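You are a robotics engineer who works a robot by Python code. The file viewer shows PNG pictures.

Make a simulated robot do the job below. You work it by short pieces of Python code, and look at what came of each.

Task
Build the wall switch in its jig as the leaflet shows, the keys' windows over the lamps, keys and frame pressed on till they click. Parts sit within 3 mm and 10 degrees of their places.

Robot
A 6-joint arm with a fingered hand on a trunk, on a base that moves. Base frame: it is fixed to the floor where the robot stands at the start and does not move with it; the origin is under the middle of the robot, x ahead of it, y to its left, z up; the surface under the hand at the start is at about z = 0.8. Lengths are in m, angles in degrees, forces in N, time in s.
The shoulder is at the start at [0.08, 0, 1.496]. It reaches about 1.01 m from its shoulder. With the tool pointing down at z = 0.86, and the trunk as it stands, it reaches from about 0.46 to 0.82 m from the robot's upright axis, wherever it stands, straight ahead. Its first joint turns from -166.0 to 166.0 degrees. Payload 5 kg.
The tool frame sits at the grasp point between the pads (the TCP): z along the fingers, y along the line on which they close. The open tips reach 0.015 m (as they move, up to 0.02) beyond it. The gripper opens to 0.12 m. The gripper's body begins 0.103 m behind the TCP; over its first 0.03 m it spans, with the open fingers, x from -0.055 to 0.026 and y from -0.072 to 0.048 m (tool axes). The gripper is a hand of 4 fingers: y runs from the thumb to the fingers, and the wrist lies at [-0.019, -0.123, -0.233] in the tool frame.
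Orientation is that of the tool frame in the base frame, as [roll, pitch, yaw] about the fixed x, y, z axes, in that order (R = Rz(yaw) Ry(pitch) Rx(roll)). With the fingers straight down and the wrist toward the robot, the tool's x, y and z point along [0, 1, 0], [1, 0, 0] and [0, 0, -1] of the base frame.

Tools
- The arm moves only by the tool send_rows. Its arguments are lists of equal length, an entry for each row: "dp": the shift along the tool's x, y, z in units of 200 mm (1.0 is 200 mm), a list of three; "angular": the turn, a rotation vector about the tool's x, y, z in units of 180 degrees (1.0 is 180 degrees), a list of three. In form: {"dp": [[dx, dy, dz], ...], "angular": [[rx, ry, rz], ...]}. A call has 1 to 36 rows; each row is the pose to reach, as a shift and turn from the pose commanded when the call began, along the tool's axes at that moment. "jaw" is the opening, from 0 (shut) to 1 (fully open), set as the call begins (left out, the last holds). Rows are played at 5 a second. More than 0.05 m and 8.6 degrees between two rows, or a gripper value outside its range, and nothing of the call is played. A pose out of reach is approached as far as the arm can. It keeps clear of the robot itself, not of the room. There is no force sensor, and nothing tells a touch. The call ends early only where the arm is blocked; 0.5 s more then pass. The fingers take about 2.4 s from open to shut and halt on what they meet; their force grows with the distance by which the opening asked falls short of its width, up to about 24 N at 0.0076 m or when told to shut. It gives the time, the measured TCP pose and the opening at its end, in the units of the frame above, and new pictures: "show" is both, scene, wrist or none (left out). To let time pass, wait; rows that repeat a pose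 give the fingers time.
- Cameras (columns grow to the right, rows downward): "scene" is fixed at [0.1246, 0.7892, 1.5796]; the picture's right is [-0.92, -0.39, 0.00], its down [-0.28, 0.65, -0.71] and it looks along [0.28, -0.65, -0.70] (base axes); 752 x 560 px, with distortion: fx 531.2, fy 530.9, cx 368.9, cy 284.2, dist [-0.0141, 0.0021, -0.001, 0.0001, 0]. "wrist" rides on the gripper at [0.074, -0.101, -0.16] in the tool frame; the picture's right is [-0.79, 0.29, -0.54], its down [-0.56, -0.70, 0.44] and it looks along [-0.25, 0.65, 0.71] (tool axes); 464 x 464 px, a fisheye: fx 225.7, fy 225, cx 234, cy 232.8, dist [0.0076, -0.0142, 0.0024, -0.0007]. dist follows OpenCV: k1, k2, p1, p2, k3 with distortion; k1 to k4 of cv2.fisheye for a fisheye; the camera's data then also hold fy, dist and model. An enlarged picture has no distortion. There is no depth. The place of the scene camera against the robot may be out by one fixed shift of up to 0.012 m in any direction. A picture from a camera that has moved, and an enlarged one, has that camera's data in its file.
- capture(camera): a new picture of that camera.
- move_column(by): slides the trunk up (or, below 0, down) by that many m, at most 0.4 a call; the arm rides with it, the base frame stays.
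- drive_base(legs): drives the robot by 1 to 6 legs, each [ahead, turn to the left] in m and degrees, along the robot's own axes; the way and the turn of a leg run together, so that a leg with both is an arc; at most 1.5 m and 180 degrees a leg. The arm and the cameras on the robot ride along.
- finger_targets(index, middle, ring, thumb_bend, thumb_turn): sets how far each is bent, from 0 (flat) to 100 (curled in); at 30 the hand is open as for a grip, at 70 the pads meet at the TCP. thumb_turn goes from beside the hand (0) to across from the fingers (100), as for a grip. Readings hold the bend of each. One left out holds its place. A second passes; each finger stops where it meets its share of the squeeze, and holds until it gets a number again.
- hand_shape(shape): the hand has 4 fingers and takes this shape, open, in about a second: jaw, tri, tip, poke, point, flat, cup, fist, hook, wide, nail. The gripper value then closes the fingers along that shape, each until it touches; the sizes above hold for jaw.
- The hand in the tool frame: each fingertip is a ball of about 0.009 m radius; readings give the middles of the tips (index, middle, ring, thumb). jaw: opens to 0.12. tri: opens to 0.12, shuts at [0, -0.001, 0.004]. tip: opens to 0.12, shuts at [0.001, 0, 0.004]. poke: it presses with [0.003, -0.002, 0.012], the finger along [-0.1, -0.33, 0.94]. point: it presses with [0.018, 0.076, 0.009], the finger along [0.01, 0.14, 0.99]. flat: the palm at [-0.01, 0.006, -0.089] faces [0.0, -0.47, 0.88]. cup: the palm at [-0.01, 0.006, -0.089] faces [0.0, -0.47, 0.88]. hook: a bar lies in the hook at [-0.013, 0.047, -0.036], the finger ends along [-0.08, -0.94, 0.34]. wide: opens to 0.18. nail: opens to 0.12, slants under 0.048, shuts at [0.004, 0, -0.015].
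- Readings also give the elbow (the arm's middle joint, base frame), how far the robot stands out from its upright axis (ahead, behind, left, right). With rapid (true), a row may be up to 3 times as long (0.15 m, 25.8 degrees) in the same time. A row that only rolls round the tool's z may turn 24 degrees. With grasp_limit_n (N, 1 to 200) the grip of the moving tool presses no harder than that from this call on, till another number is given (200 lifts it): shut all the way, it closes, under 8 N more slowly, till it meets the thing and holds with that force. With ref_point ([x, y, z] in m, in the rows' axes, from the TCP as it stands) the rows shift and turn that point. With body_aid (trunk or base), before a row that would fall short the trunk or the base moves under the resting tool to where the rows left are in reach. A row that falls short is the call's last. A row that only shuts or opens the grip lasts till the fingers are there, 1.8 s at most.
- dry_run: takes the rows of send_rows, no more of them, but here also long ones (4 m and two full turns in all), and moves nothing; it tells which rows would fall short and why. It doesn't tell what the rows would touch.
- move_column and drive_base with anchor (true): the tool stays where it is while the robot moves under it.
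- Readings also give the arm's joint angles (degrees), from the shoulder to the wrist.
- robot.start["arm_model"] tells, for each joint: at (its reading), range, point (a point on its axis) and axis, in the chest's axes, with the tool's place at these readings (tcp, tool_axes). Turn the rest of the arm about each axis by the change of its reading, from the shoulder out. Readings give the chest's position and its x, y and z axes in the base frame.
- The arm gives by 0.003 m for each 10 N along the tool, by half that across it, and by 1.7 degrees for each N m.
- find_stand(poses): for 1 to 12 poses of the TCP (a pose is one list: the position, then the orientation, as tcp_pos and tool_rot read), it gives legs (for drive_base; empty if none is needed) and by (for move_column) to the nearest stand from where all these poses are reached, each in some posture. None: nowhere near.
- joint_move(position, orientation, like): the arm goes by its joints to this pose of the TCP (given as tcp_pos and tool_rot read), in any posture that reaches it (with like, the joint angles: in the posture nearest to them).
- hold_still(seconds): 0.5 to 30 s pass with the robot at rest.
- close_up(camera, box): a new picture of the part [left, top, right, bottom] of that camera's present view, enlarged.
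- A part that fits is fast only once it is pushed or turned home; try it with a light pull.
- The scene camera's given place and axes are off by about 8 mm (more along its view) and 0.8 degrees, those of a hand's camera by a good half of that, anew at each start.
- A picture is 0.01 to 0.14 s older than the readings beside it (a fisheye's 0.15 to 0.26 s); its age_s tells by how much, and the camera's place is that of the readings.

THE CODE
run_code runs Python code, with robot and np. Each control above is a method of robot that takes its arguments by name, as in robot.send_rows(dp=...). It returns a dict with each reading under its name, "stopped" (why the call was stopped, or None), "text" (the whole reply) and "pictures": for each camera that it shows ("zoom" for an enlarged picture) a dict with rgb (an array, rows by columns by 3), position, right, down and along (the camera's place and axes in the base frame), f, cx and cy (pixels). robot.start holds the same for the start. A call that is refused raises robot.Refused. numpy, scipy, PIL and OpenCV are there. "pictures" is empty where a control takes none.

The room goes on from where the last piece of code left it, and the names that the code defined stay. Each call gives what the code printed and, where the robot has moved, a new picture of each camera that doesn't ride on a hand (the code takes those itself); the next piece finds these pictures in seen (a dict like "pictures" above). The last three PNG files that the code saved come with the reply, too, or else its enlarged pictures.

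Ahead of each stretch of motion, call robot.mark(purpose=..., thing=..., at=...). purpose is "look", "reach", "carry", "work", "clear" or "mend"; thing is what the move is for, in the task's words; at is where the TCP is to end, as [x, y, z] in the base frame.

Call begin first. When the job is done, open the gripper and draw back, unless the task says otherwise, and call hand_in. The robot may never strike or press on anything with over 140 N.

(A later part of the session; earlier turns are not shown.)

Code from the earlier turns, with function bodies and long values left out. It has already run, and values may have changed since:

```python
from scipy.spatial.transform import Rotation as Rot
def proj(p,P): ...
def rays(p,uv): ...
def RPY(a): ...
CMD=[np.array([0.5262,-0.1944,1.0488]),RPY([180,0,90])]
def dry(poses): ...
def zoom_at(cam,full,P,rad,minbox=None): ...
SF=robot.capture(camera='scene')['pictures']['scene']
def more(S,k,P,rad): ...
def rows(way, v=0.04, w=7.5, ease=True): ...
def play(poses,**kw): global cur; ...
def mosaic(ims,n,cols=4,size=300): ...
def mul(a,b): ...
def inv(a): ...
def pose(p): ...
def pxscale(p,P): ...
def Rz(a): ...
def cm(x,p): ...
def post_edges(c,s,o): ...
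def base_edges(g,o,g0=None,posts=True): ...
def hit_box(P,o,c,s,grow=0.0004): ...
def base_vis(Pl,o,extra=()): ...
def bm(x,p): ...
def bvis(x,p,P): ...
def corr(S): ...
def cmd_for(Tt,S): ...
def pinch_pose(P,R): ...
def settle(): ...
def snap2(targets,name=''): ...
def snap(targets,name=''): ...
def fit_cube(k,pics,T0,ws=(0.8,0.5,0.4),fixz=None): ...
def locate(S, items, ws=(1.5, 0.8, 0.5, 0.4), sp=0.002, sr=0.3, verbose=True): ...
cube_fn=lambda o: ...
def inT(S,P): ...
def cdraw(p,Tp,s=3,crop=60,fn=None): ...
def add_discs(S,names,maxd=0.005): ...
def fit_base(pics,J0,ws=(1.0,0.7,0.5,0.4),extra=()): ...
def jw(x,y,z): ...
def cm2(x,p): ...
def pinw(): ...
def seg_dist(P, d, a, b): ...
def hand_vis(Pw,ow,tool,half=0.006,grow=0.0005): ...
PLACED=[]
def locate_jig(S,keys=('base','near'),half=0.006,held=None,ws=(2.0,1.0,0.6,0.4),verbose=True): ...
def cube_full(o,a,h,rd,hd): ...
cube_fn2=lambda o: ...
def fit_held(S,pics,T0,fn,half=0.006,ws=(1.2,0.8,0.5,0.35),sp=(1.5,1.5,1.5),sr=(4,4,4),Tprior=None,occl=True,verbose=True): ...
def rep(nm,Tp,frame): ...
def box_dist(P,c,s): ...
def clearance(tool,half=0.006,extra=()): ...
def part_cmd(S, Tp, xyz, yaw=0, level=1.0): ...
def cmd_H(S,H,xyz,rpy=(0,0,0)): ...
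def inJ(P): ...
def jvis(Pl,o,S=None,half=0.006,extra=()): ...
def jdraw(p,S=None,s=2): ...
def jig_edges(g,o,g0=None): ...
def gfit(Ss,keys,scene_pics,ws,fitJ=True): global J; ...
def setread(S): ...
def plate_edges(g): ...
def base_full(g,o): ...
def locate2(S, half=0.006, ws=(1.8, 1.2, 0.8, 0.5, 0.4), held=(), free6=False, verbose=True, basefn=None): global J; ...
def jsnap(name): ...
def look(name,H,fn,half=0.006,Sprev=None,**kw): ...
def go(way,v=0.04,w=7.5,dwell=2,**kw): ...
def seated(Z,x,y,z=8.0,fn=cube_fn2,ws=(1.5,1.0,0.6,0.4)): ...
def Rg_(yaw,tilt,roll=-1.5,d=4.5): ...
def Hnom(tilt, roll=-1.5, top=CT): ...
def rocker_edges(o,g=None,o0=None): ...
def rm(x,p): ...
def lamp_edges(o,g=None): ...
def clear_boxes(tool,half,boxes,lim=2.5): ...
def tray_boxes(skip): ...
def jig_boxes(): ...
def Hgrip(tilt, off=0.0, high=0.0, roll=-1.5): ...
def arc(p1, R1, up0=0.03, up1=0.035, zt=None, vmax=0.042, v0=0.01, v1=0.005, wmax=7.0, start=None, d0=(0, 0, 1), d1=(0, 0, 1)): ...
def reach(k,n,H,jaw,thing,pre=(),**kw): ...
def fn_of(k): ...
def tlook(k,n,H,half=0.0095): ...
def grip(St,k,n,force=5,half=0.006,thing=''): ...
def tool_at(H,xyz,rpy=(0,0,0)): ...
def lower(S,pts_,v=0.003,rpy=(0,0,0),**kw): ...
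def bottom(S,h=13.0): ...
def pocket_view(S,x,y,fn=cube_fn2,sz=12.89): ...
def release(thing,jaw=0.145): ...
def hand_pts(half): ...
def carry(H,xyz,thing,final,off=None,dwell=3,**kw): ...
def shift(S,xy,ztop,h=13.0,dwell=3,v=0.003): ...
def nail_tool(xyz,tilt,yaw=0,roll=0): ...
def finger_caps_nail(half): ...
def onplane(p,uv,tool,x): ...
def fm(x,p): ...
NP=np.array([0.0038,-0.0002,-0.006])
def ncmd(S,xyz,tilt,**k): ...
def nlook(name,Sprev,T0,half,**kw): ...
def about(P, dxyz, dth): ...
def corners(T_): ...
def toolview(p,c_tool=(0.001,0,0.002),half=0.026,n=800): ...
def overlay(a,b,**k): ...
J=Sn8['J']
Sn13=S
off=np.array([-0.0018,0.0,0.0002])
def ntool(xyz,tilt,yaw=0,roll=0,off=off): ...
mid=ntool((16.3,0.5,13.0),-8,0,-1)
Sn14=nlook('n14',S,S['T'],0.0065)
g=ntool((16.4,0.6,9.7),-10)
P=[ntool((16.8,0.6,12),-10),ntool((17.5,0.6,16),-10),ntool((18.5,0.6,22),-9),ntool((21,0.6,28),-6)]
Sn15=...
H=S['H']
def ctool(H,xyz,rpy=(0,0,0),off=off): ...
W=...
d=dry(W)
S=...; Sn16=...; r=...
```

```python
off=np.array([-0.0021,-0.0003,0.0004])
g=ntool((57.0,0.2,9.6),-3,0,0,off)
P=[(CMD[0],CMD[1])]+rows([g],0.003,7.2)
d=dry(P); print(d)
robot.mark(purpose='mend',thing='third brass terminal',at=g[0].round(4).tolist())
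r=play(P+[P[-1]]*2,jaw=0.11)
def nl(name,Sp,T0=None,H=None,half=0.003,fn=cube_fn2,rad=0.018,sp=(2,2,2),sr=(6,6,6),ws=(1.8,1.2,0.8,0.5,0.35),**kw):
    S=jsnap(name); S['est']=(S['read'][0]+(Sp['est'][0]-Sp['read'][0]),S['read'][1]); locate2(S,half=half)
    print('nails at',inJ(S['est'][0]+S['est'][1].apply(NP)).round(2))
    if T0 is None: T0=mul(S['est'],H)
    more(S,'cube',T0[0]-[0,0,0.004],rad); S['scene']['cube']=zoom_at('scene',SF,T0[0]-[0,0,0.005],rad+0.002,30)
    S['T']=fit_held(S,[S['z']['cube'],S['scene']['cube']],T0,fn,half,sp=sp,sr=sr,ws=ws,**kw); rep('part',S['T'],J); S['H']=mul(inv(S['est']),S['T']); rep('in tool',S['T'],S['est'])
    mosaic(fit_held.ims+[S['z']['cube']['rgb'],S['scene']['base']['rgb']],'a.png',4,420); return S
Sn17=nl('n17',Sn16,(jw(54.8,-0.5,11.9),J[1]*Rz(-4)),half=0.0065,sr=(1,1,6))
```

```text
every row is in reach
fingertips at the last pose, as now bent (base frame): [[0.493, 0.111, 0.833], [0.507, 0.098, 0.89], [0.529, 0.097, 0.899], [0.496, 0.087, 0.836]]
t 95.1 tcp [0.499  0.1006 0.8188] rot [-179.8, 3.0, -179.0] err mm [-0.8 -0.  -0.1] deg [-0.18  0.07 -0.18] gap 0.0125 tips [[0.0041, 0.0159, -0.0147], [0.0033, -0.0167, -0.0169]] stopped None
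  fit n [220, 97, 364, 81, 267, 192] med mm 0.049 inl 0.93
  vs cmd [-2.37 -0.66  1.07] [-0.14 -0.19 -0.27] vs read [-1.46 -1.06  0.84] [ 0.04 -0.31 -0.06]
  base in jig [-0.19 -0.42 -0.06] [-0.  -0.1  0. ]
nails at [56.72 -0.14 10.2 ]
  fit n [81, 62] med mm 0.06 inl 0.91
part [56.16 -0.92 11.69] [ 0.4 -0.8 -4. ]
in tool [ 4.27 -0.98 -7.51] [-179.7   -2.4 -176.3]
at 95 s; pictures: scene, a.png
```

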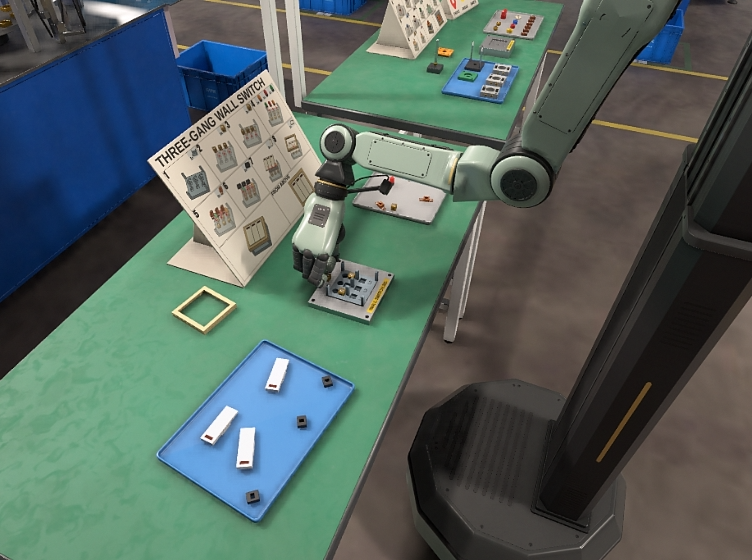

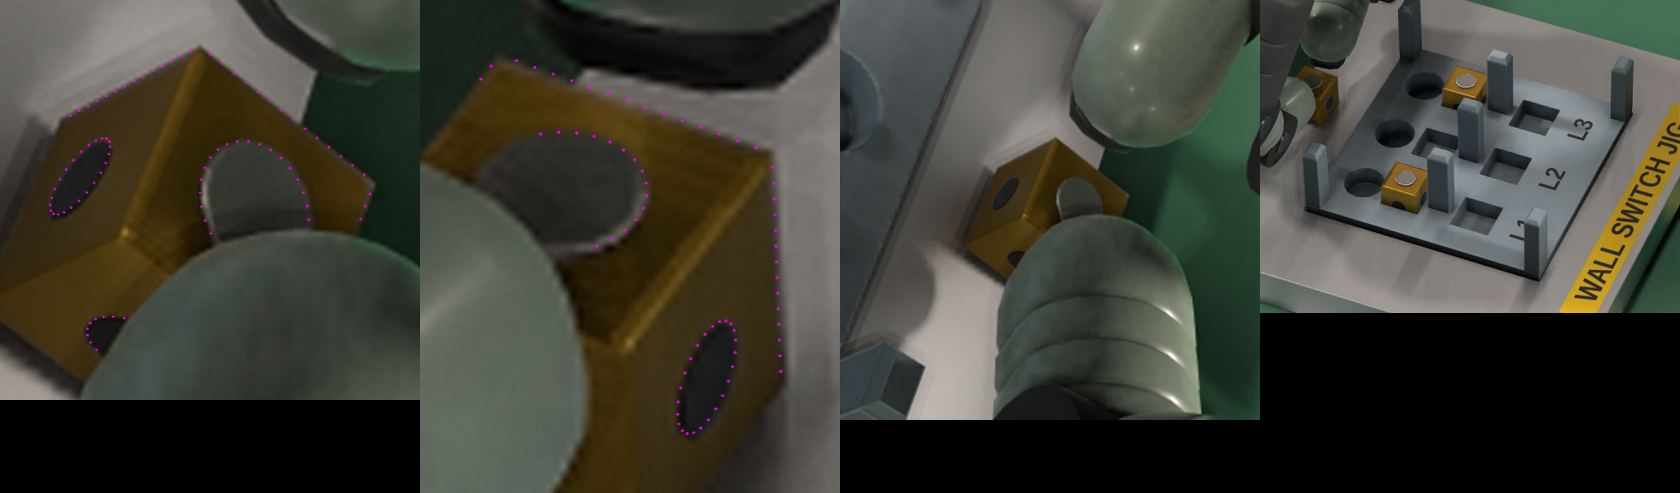

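```python
S=Sn17
p=CMD[0]+J[1].apply([0.0016,0,-0.0008])
robot.mark(purpose='mend',thing='third brass terminal',at=p.round(4).tolist())
r=play([(p,CMD[1])]*2,jaw=0.0,grasp_limit_n=6)
Sn18=nl('n18',Sn17,Sn17['T'],half=0.003,sr=(3,3,6))
```

```text
t 96.0 tcp [0.5011 0.1015 0.82  ] rot [-179.9, 2.9, -178.9] err mm [-0.3  0.8  1.9] deg [-0.09  0.17 -0.07] gap 0.0063 tips [[0.005, 0.0116, -0.0151], [0.0032, -0.014, -0.0173]] stopped None
  fit n [220, 97, 370, 76, 259, 180] med mm 0.045 inl 0.92
  vs cmd [-2.56  0.01  2.06] [-0.1  -0.07 -0.23] vs read [-1.83 -1.37  0.57] [-0.03 -0.24 -0.11]
  base in jig [-0.18 -0.44 -0.09] [-0.  -0.1  0. ]
nails at [58.16  0.54 10.42]
  fit n [50, 53] med mm 0.058 inl 0.89
part [56.02 -0.33 12.05] [ 2.6 -2.3 -2.1]
in tool [ 5.84 -1.08 -7.74] [-177.4   -0.8 -178.1]
at 96 s; pictures: scene, a.png
```

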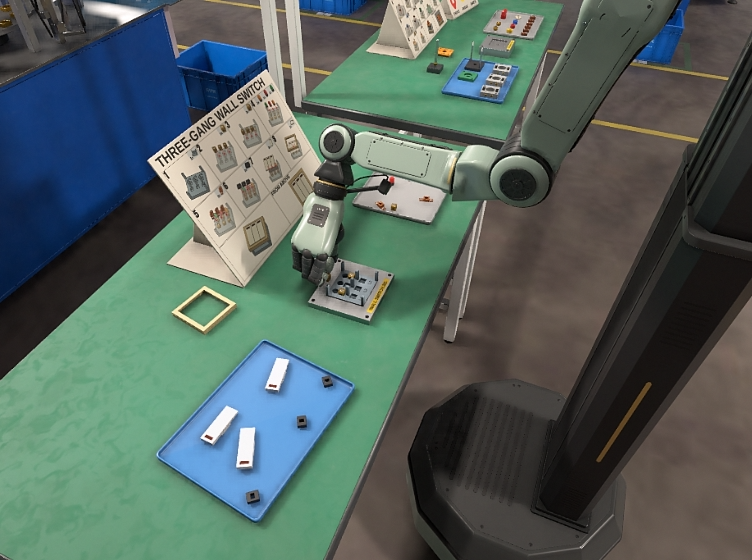

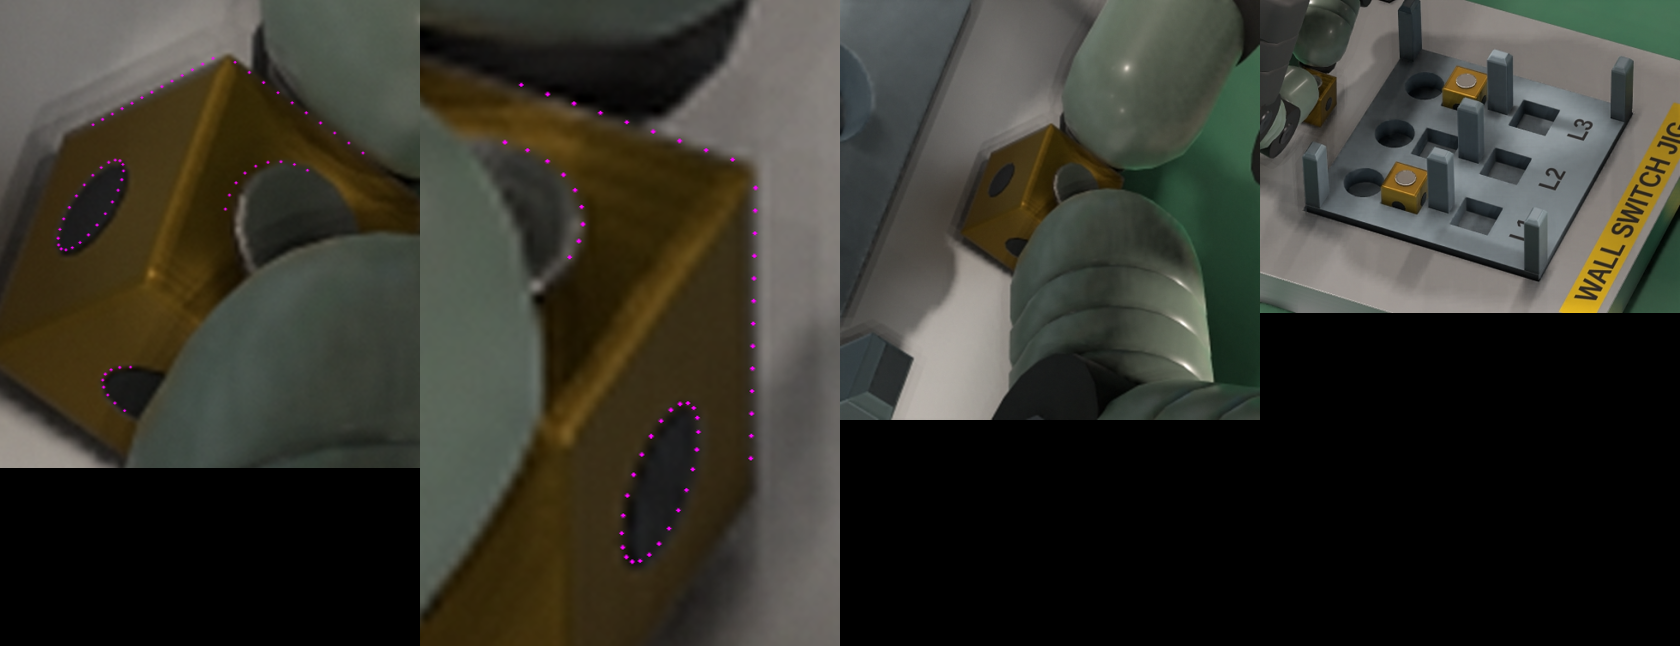

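```python
H=Sn18['H']; off=np.array([-0.0022,-0.0003,0.0008])
H=(H[0],Rot.from_euler('xyz',[-179.5,-1.5,-176.8],degrees=True))
W=[ctool(H,(56,-0.3,16),(0,-1.5,-3),off),ctool(H,(55,-0.3,24),(0,-1.5,-3),off),ctool(H,(46,0,31),(0,-1,-2),off),ctool(H,(28,0,31),(0,-1,-1),off),ctool(H,(16,0,27),(0,0,0),off),ctool(H,(12.5,0,21),(0,0,0),off),ctool(H,(12.2,0,16.5),(0,0,0),off)]
for w in W: print(inJ(w[0]+off+w[1].apply(NP)).round(1),((J[1]*RPY([180,0,180])).inv()*w[1]).as_euler('xyz',degrees=True).round(1))
d=dry(W); print(d)
robot.mark(purpose='carry',thing='third brass terminal',at=ctool(H,(12,0,12),(0,0,0),off)[0].round(4).tolist())
r=play(W+[W[-1]]*3)
Sn19=nl('n19',Sn18,None,H,half=0.003); bottom(Sn19)
```

```text
[58.1  0.6 14.4] [ 0.7 -3.  -0.2]
[57.1  0.6 22.4] [ 0.7 -3.  -0.2]
[48.1  0.9 29.3] [ 0.6 -2.5 -1.2]
[30.1  0.9 29.3] [ 0.6 -2.5 -2.2]
[18.   1.  25.3] [ 0.6 -1.5 -3.2]
[14.5  1.  19.3] [ 0.6 -1.5 -3.2]
[14.2  1.  14.8] [ 0.6 -1.5 -3.2]
every row is in reach
fingertips at the last pose, as now bent (base frame): [[0.45, 0.112, 0.839], [0.466, 0.099, 0.881], [0.488, 0.096, 0.892], [0.454, 0.087, 0.841]]
t 98.1 tcp [0.4564 0.1017 0.8246] rot [-179.4, 1.5, -175.6] err mm [-0.5  1.   1. ] deg [-0.    0.07  0.  ] gap 0.0061 tips [[0.005, 0.0116, -0.0151], [0.0032, -0.014, -0.0173]] stopped None
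  fit n [146, 111, 272, 83, 157, 151] med mm 0.061 inl 0.89
  vs cmd [-2.21  0.07  0.58] [0.07 0.14 0.  ] vs read [-1.7  -1.57 -0.33] [-0.02  0.06  0.02]
  base in jig [-0.22 -0.47 -0.06] [-0.1 -0.  -0. ]
nails at [14.26  1.34 14.59]
  fit n [51, 39] med mm 0.053 inl 0.85
part [11.99  0.58 16.82] [-0.2 -0.6  0.7]
in tool [ 6.05 -0.85 -8.29] [-179.9   -0.9 -177.4]
bottom [12.13  0.53  3.82]
at 98 s; pictures: scene, a.png
```

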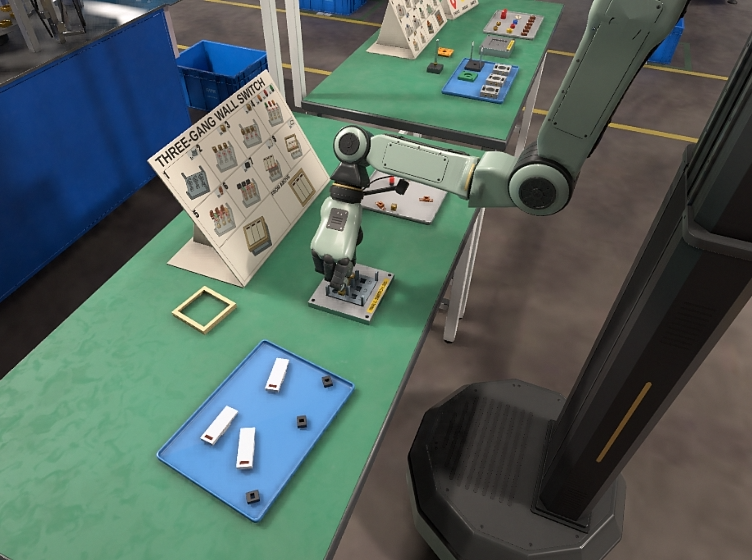

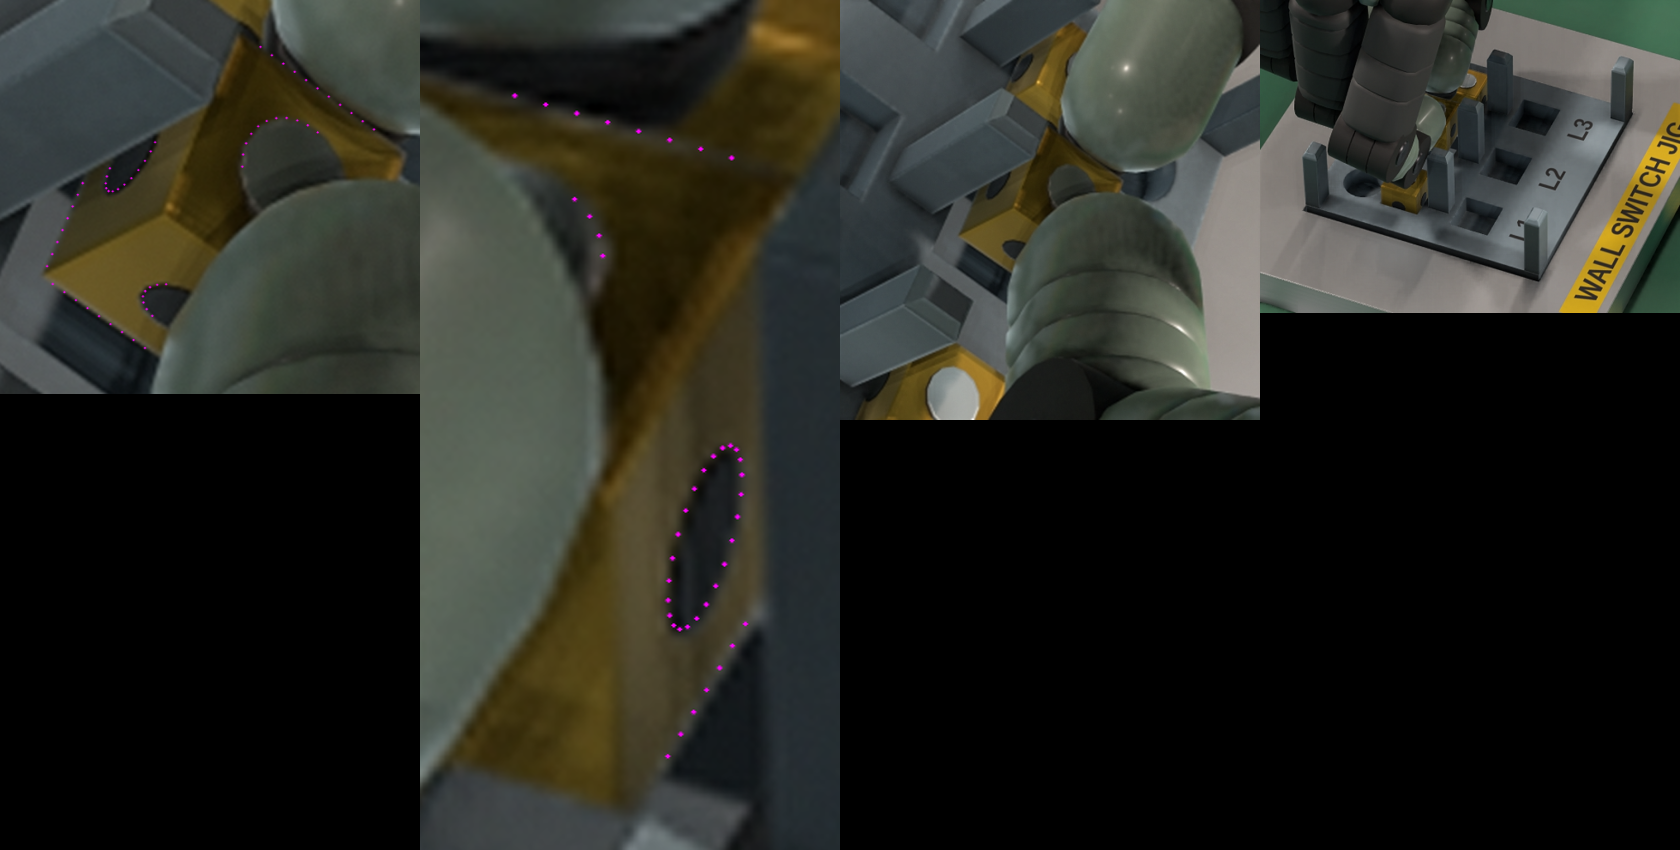

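```python
r=shift(Sn19,(12.0,0.0),11.6)
Sn20=nl('n20',Sn19,None,Sn19['H'],half=0.003); bottom(Sn20)
```

```text
shift [-0.11 -0.54 -5.22]
t 99.4 tcp [0.4567 0.1008 0.8175] rot [-179.4, 1.5, -175.6] err mm [-0.1  0.6 -0.9] deg [-0.    0.07  0.  ] gap 0.0061 tips [[0.005, 0.0116, -0.0151], [0.0032, -0.014, -0.0173]] stopped None
  fit n [134, 104, 260, 85, 157, 141] med mm 0.06 inl 0.89
  vs cmd [-1.55 -0.39 -0.13] [ 0.07  0.1  -0.03] vs read [-1.78 -1.32  0.51] [-0.01 -0.01 -0.01]
  base in jig [-0.22 -0.44 -0.04] [-0.1 -0.  -0. ]
nails at [14.78  0.32  8.63]
  fit n [41, 30] med mm 0.034 inl 0.94
part [12.46 -0.45 11.06] [-0.1 -0.2  0.1]
in tool [ 6.1  -0.86 -8.48] [-179.7   -1.3 -176.9]
bottom [12.5  -0.46 -1.94]
at 99 s; pictures: scene, a.png
```

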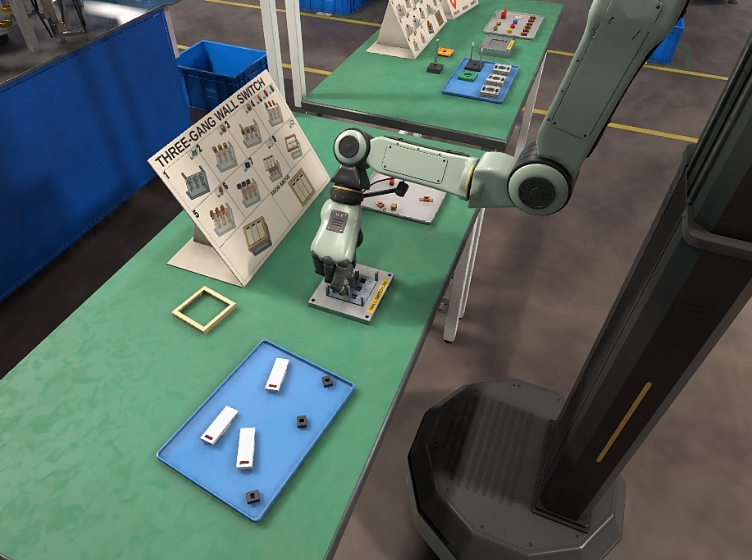

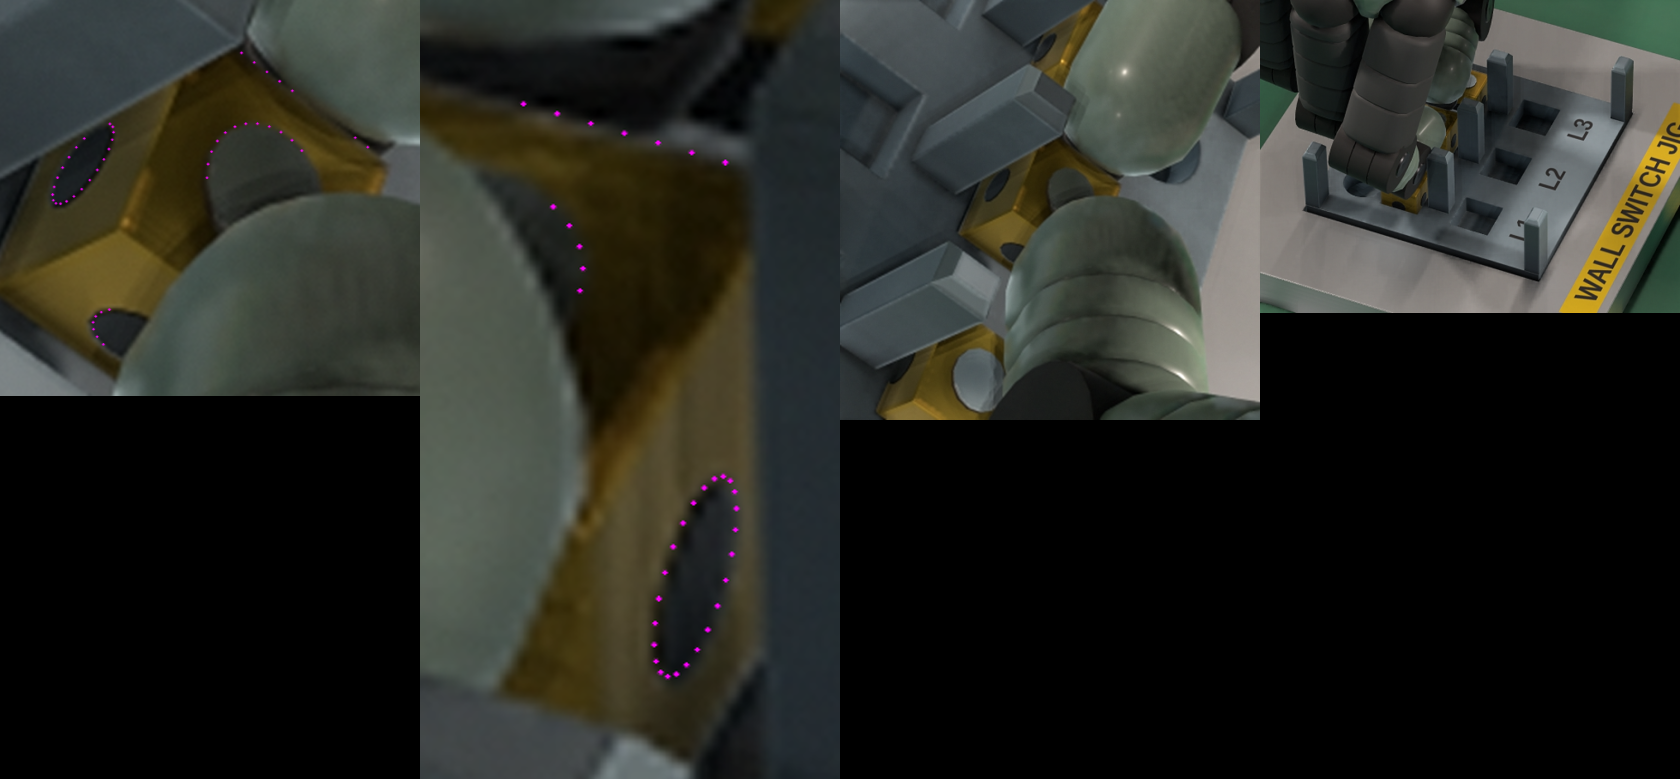

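```python
robot.mark(purpose='clear',thing='third brass terminal',at=(CMD[0]+[0,0,0.03]).round(4).tolist())
r=play([(CMD[0],CMD[1])],jaw=0.10)
Sn21=nl('n21',Sn20,(jw(12,0,7.5),J[1]),half=0.006,sp=(0.6,0.6,3),sr=(3,3,3))
```

```text
t 100.7 tcp [0.4567 0.1008 0.8176] rot [-179.4, 1.5, -175.6] err mm [-0.1  0.6 -0.8] deg [-0.    0.07  0.  ] gap 0.0124 tips [[0.0039, 0.017, -0.0146], [0.0031, -0.016, -0.0168]] stopped None
  fit n [131, 107, 268, 85, 145, 145] med mm 0.066 inl 0.89
  vs cmd [-1.55 -0.39 -0.01] [ 0.08  0.06 -0.02] vs read [-1.76 -1.29  0.53] [ 0.   -0.05 -0.  ]
  base in jig [-0.21 -0.47 -0.06] [-0.1 -0.  -0. ]
nails at [14.77  0.34  8.77]
  fit n [41, 21] med mm 0.043 inl 0.93
part [12.31  0.23  6.95] [-0.9 -0.1 -1. ]
in tool [ 6.31 -0.15 -4.24] [ 179.4   -1.4 -175.8]
at 101 s; pictures: scene, a.png
```

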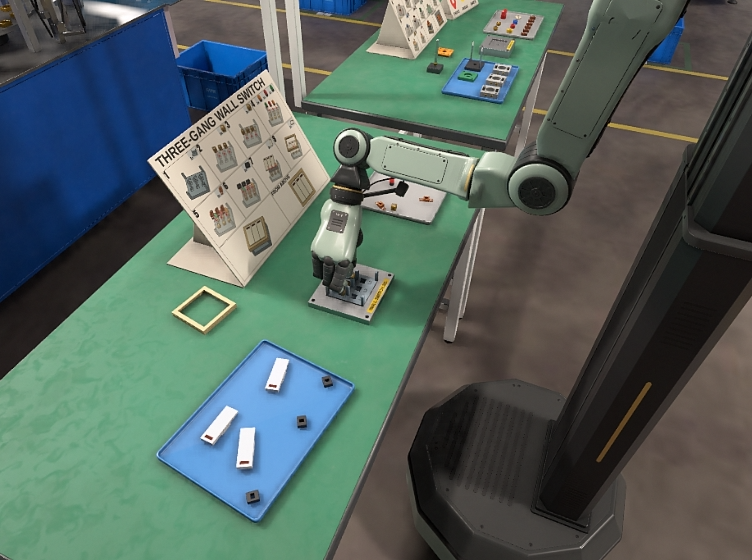

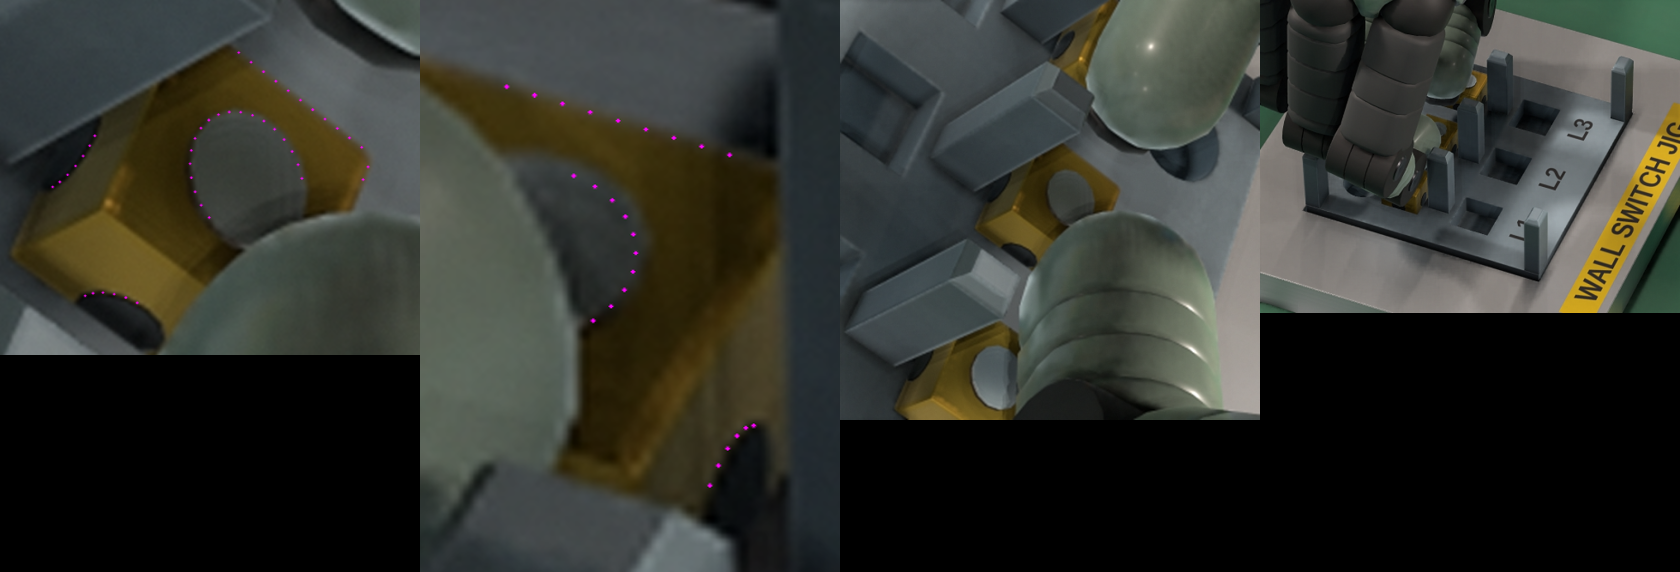

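```python
print(PLACED)
PLACED.append((np.array([12,0,7.5])/1000,PLACED[0][1]))
Sn21['scene']['hand']=zoom_at('scene',SF,pinw()+[0.012,0.02,0.03],0.05)
import cv2
def hv(p,S,pts):
    im=cv2.resize(p['rgb'],None,fx=2,fy=2,interpolation=cv2.INTER_CUBIC).copy()
    for q,r in pts:
        P=S['est'][0]+S['est'][1].apply(q); uv=proj(p,P)[0]*2+0.5; s=pxscale(p,P[None])[0]*2
        cv2.circle(im,tuple(np.round(uv).astype(int)),max(1,int(r*s)),(255,0,255),1); cv2.circle(im,tuple(np.round(uv).astype(int)),2,(255,255,0),-1)
    return im
pts=[(np.array([-0.012,0.035,-0.037]),0.011),(np.array([-0.034,0.033,-0.045]),0.011)]
ims=[hv(S['scene'][k],S,pts+[(S['tips'][0],0.0087),(S['tips'][3],0.01)]) for S,k in((Sn21,'hand'),(Sn14,'part'),(Sn16,'part'),(Sn13,'part'))]
print([i.shape for i in ims])
mosaic(ims,'a.png',2,750)
```

```text
[(array([ 0.012 , -0.024 ,  0.0075]), array([0.012 , 0.012 , 0.0075])), (array([0.012 , 0.024 , 0.0077]), array([0.012 , 0.012 , 0.0077]))]
[(1122, 1504, 3), (1122, 1504, 3), (1122, 1504, 3), (1122, 1504, 3)]
at 101 s; pictures: a.png
```

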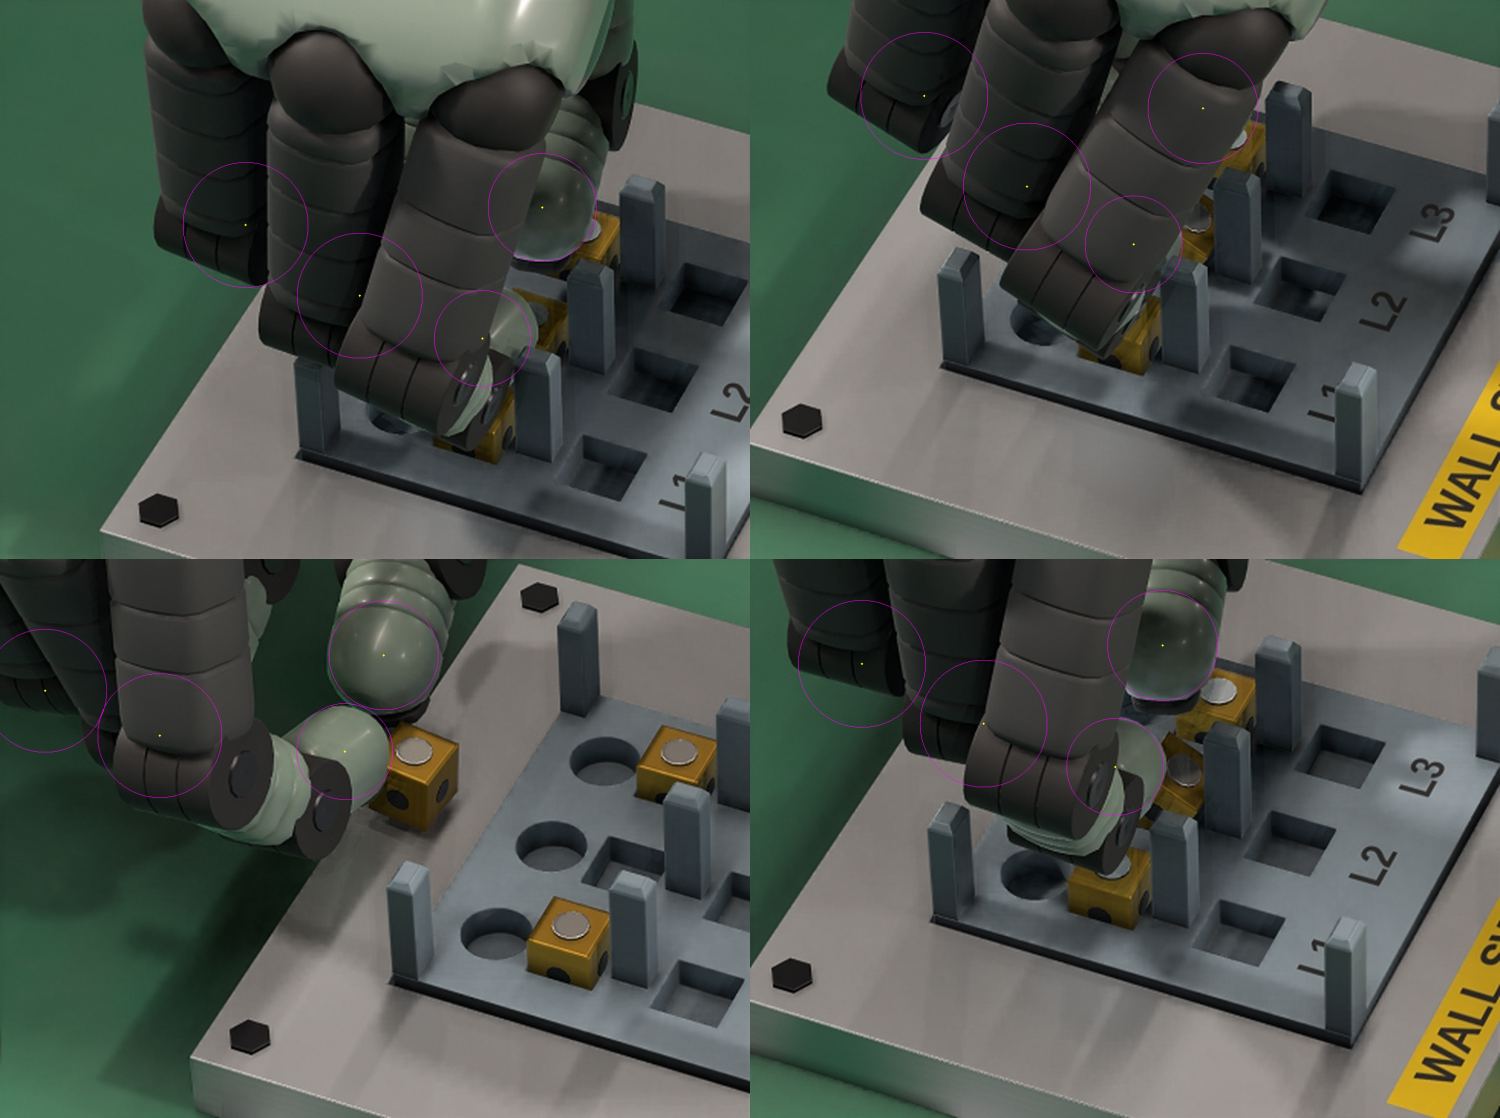

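```python
k=752/750
def op(S,key,uv,x): 
    return onplane(S['scene'][key],np.array(uv)*k,S['est'],x)
for x in (0.0155,0.017):
    print(x,'PIP16',op(Sn16,'part',(250,217),x),'DIP16',op(Sn16,'part',(331,251),x-0.001),'PIP13',op(Sn13,'part',(354,215),x),'PIP21',op(Sn21,'hand',(462,392),x),'DIP21',op(Sn21,'hand',(492,404),x-0.001))
# triangulate the far (-x) lower corner of the middle knuckle
def tri_tool(obs):
    A=[];b=[]
    for S,key,uv in obs:
        p=S['scene'][key]; o=pose(p)[0]; d=rays(p,np.array([uv],float)*k)
        d=d[1][0] if isinstance(d,tuple) else d[0]
        o=S['est'][1].inv().apply(o-S['est'][0]); d=S['est'][1].inv().apply(d); d/=np.linalg.norm(d); M=np.eye(3)-np.outer(d,d); A.append(M); b.append(M@o)
    X=np.linalg.lstsq(np.vstack(A),np.concatenate(b),rcond=None)[0]; return X,[round(float(np.linalg.norm(a@X-c))*1000,2) for a,c in zip(A,b)]
ims=[]
for S,key,c in((Sn21,'hand',(260,300)),(Sn14,'part',(190,180)),(Sn13,'part',(140,170)),(Sn16,'part',(110,170))):
    im=S['scene'][key]['rgb']; x0=max(0,c[0]-125);y0=max(0,c[1]-125); cr=(np.clip((im[y0:y0+250,x0:x0+250]/255.)**0.6,0,1)*255).astype(np.uint8); print(x0,y0); ims.append(cv2.resize(cr,(750,750),interpolation=cv2.INTER_CUBIC))
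mosaic(ims,'a.png',2,750)
```

```text
0.0155 PIP16 [[ 15.5     49.2904 -40.0551]] DIP16 [[ 14.5     31.4432 -17.9521]] PIP13 [[ 15.5     52.5139 -44.4731]] PIP21 [[ 15.5     56.5439 -43.8183]] DIP21 [[ 14.5     39.7317 -23.844 ]]
0.017 PIP16 [[ 17.      51.0726 -41.5336]] DIP16 [[ 16.      33.2702 -19.4873]] PIP13 [[ 17.      56.6621 -48.0463]] PIP21 [[ 17.      60.3643 -48.1301]] DIP21 [[ 16.      43.6365 -28.2571]]
135 175
65 55
15 45
0 45
at 101 s; pictures: a.png
```

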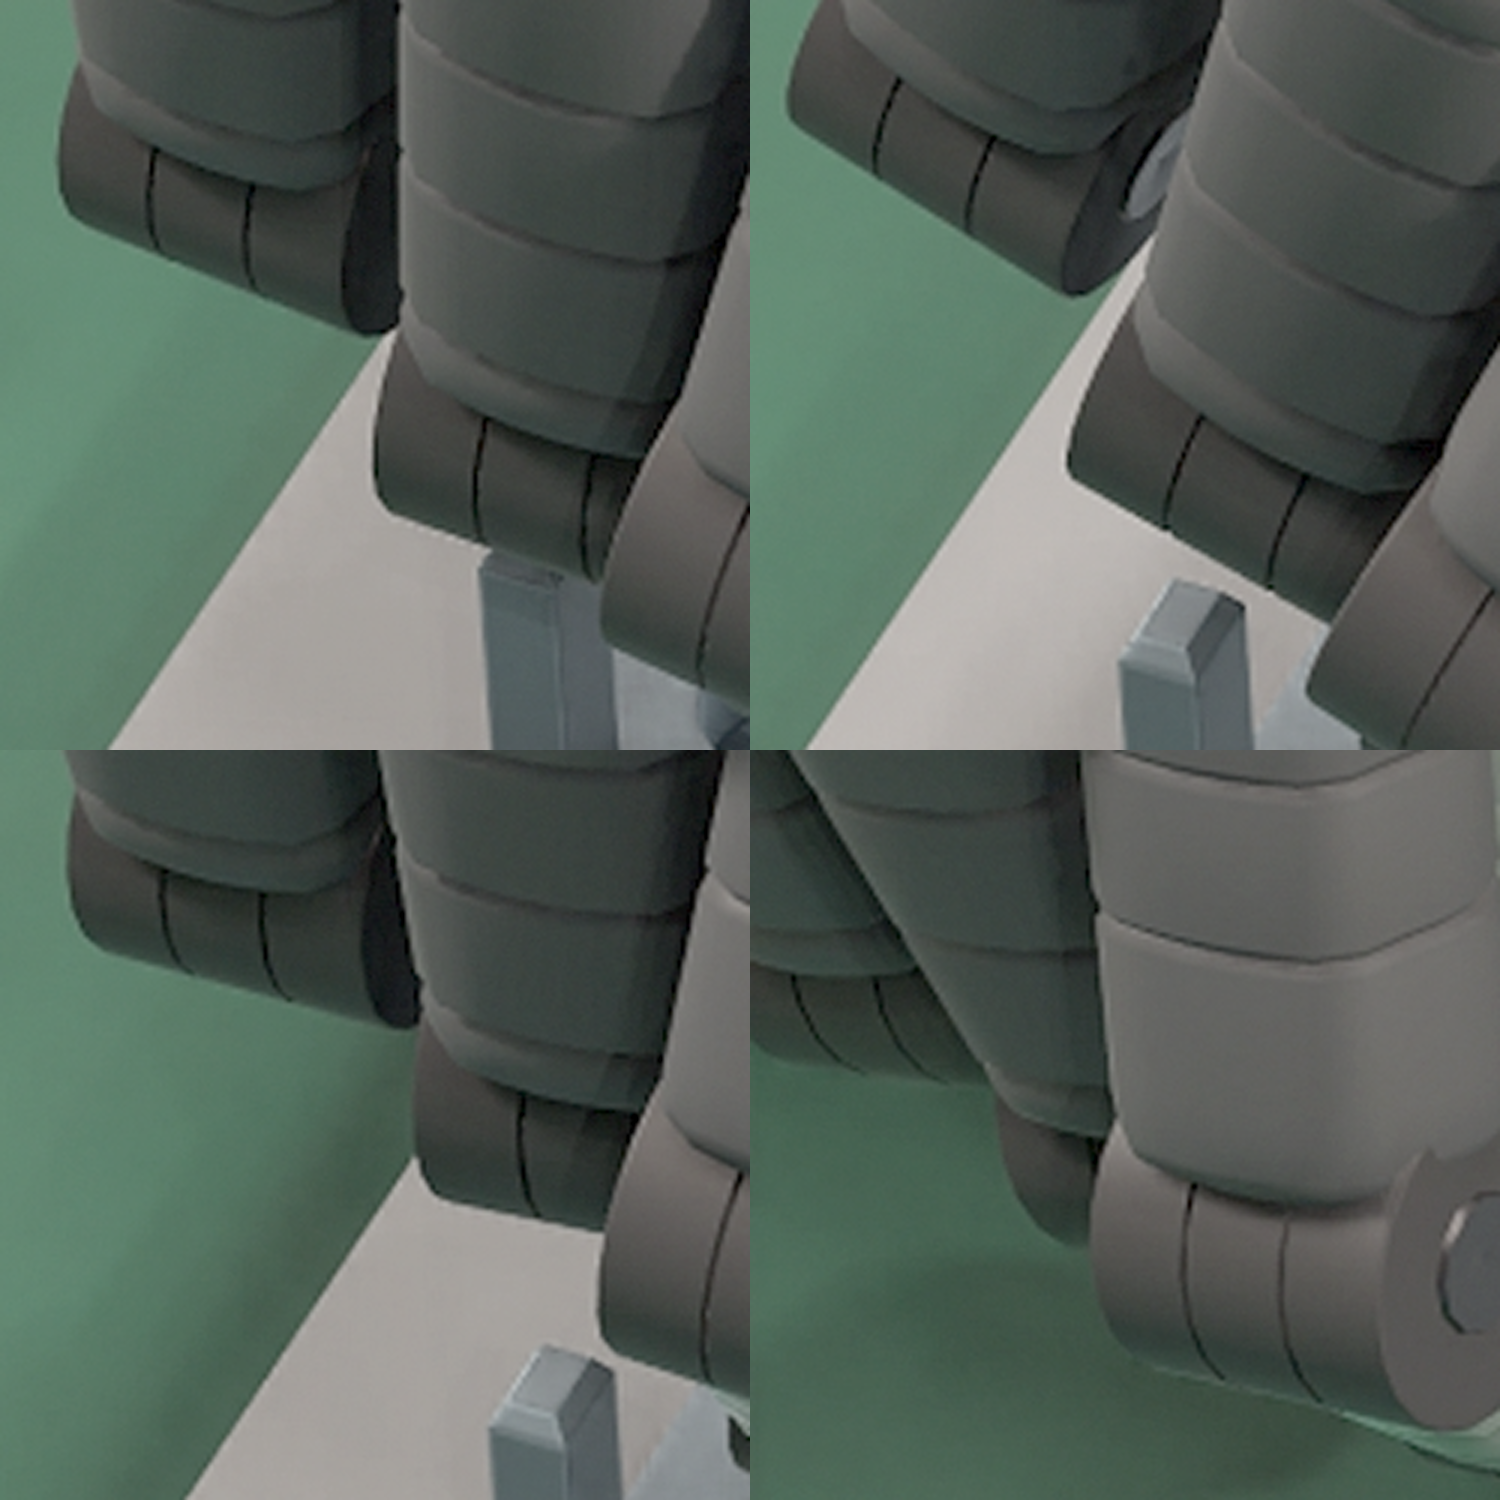

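```python
k=1.0
def tri_tool(obs):
    A=[];b=[]
    for S,key,uv in obs:
        p=S['scene'][key]; o,d=rays(p,np.array([uv],float)); d=d[0]
        o=S['est'][1].inv().apply(o-S['est'][0]); d=S['est'][1].inv().apply(d); d/=np.linalg.norm(d); M=np.eye(3)-np.outer(d,d); A.append(M); b.append(M@o)
    X=np.linalg.lstsq(np.vstack(A),np.concatenate(b),rcond=None)[0]; return (X*1000).round(1),[round(float(np.linalg.norm(a@X-c))*1000,2) for a,c in zip(A,b)],d.round(2)
print('mid',tri_tool([(Sn21,'hand',(295,356.7)),(Sn14,'part',(203.3,231)),(Sn13,'part',(193.3,200))]))
print('ring',tri_tool([(Sn21,'hand',(188.3,259)),(Sn14,'part',(107.7,112.3)),(Sn13,'part',(78.3,119.3)),(Sn16,'part',(36.7,152.3))]))
print('PIP',tri_tool([(Sn16,'part',(250.7,217.6)),(Sn13,'part',(355,215.6))]))
mosaic([Sn21['full']['rgb'],Sn16['z']['base']['rgb'],Sn21['z']['jig']['rgb'],Sn17['z']['jig']['rgb']],'a.png',2,700)
```

```text
mid (array([-15.4,  54.5, -42. ]), [1.78, 2.24, 3.25], array([-0.29, -0.72,  0.63]))
ring (array([-43.3,  31.4, -35.6]), [3.6, 2.91, 3.17, 3.41], array([-0.57, -0.64,  0.52]))
PIP (array([ 12.9,  45.8, -37.9]), [0.59, 0.59], array([-0.26, -0.73,  0.63]))
at 101 s; pictures: a.png
```

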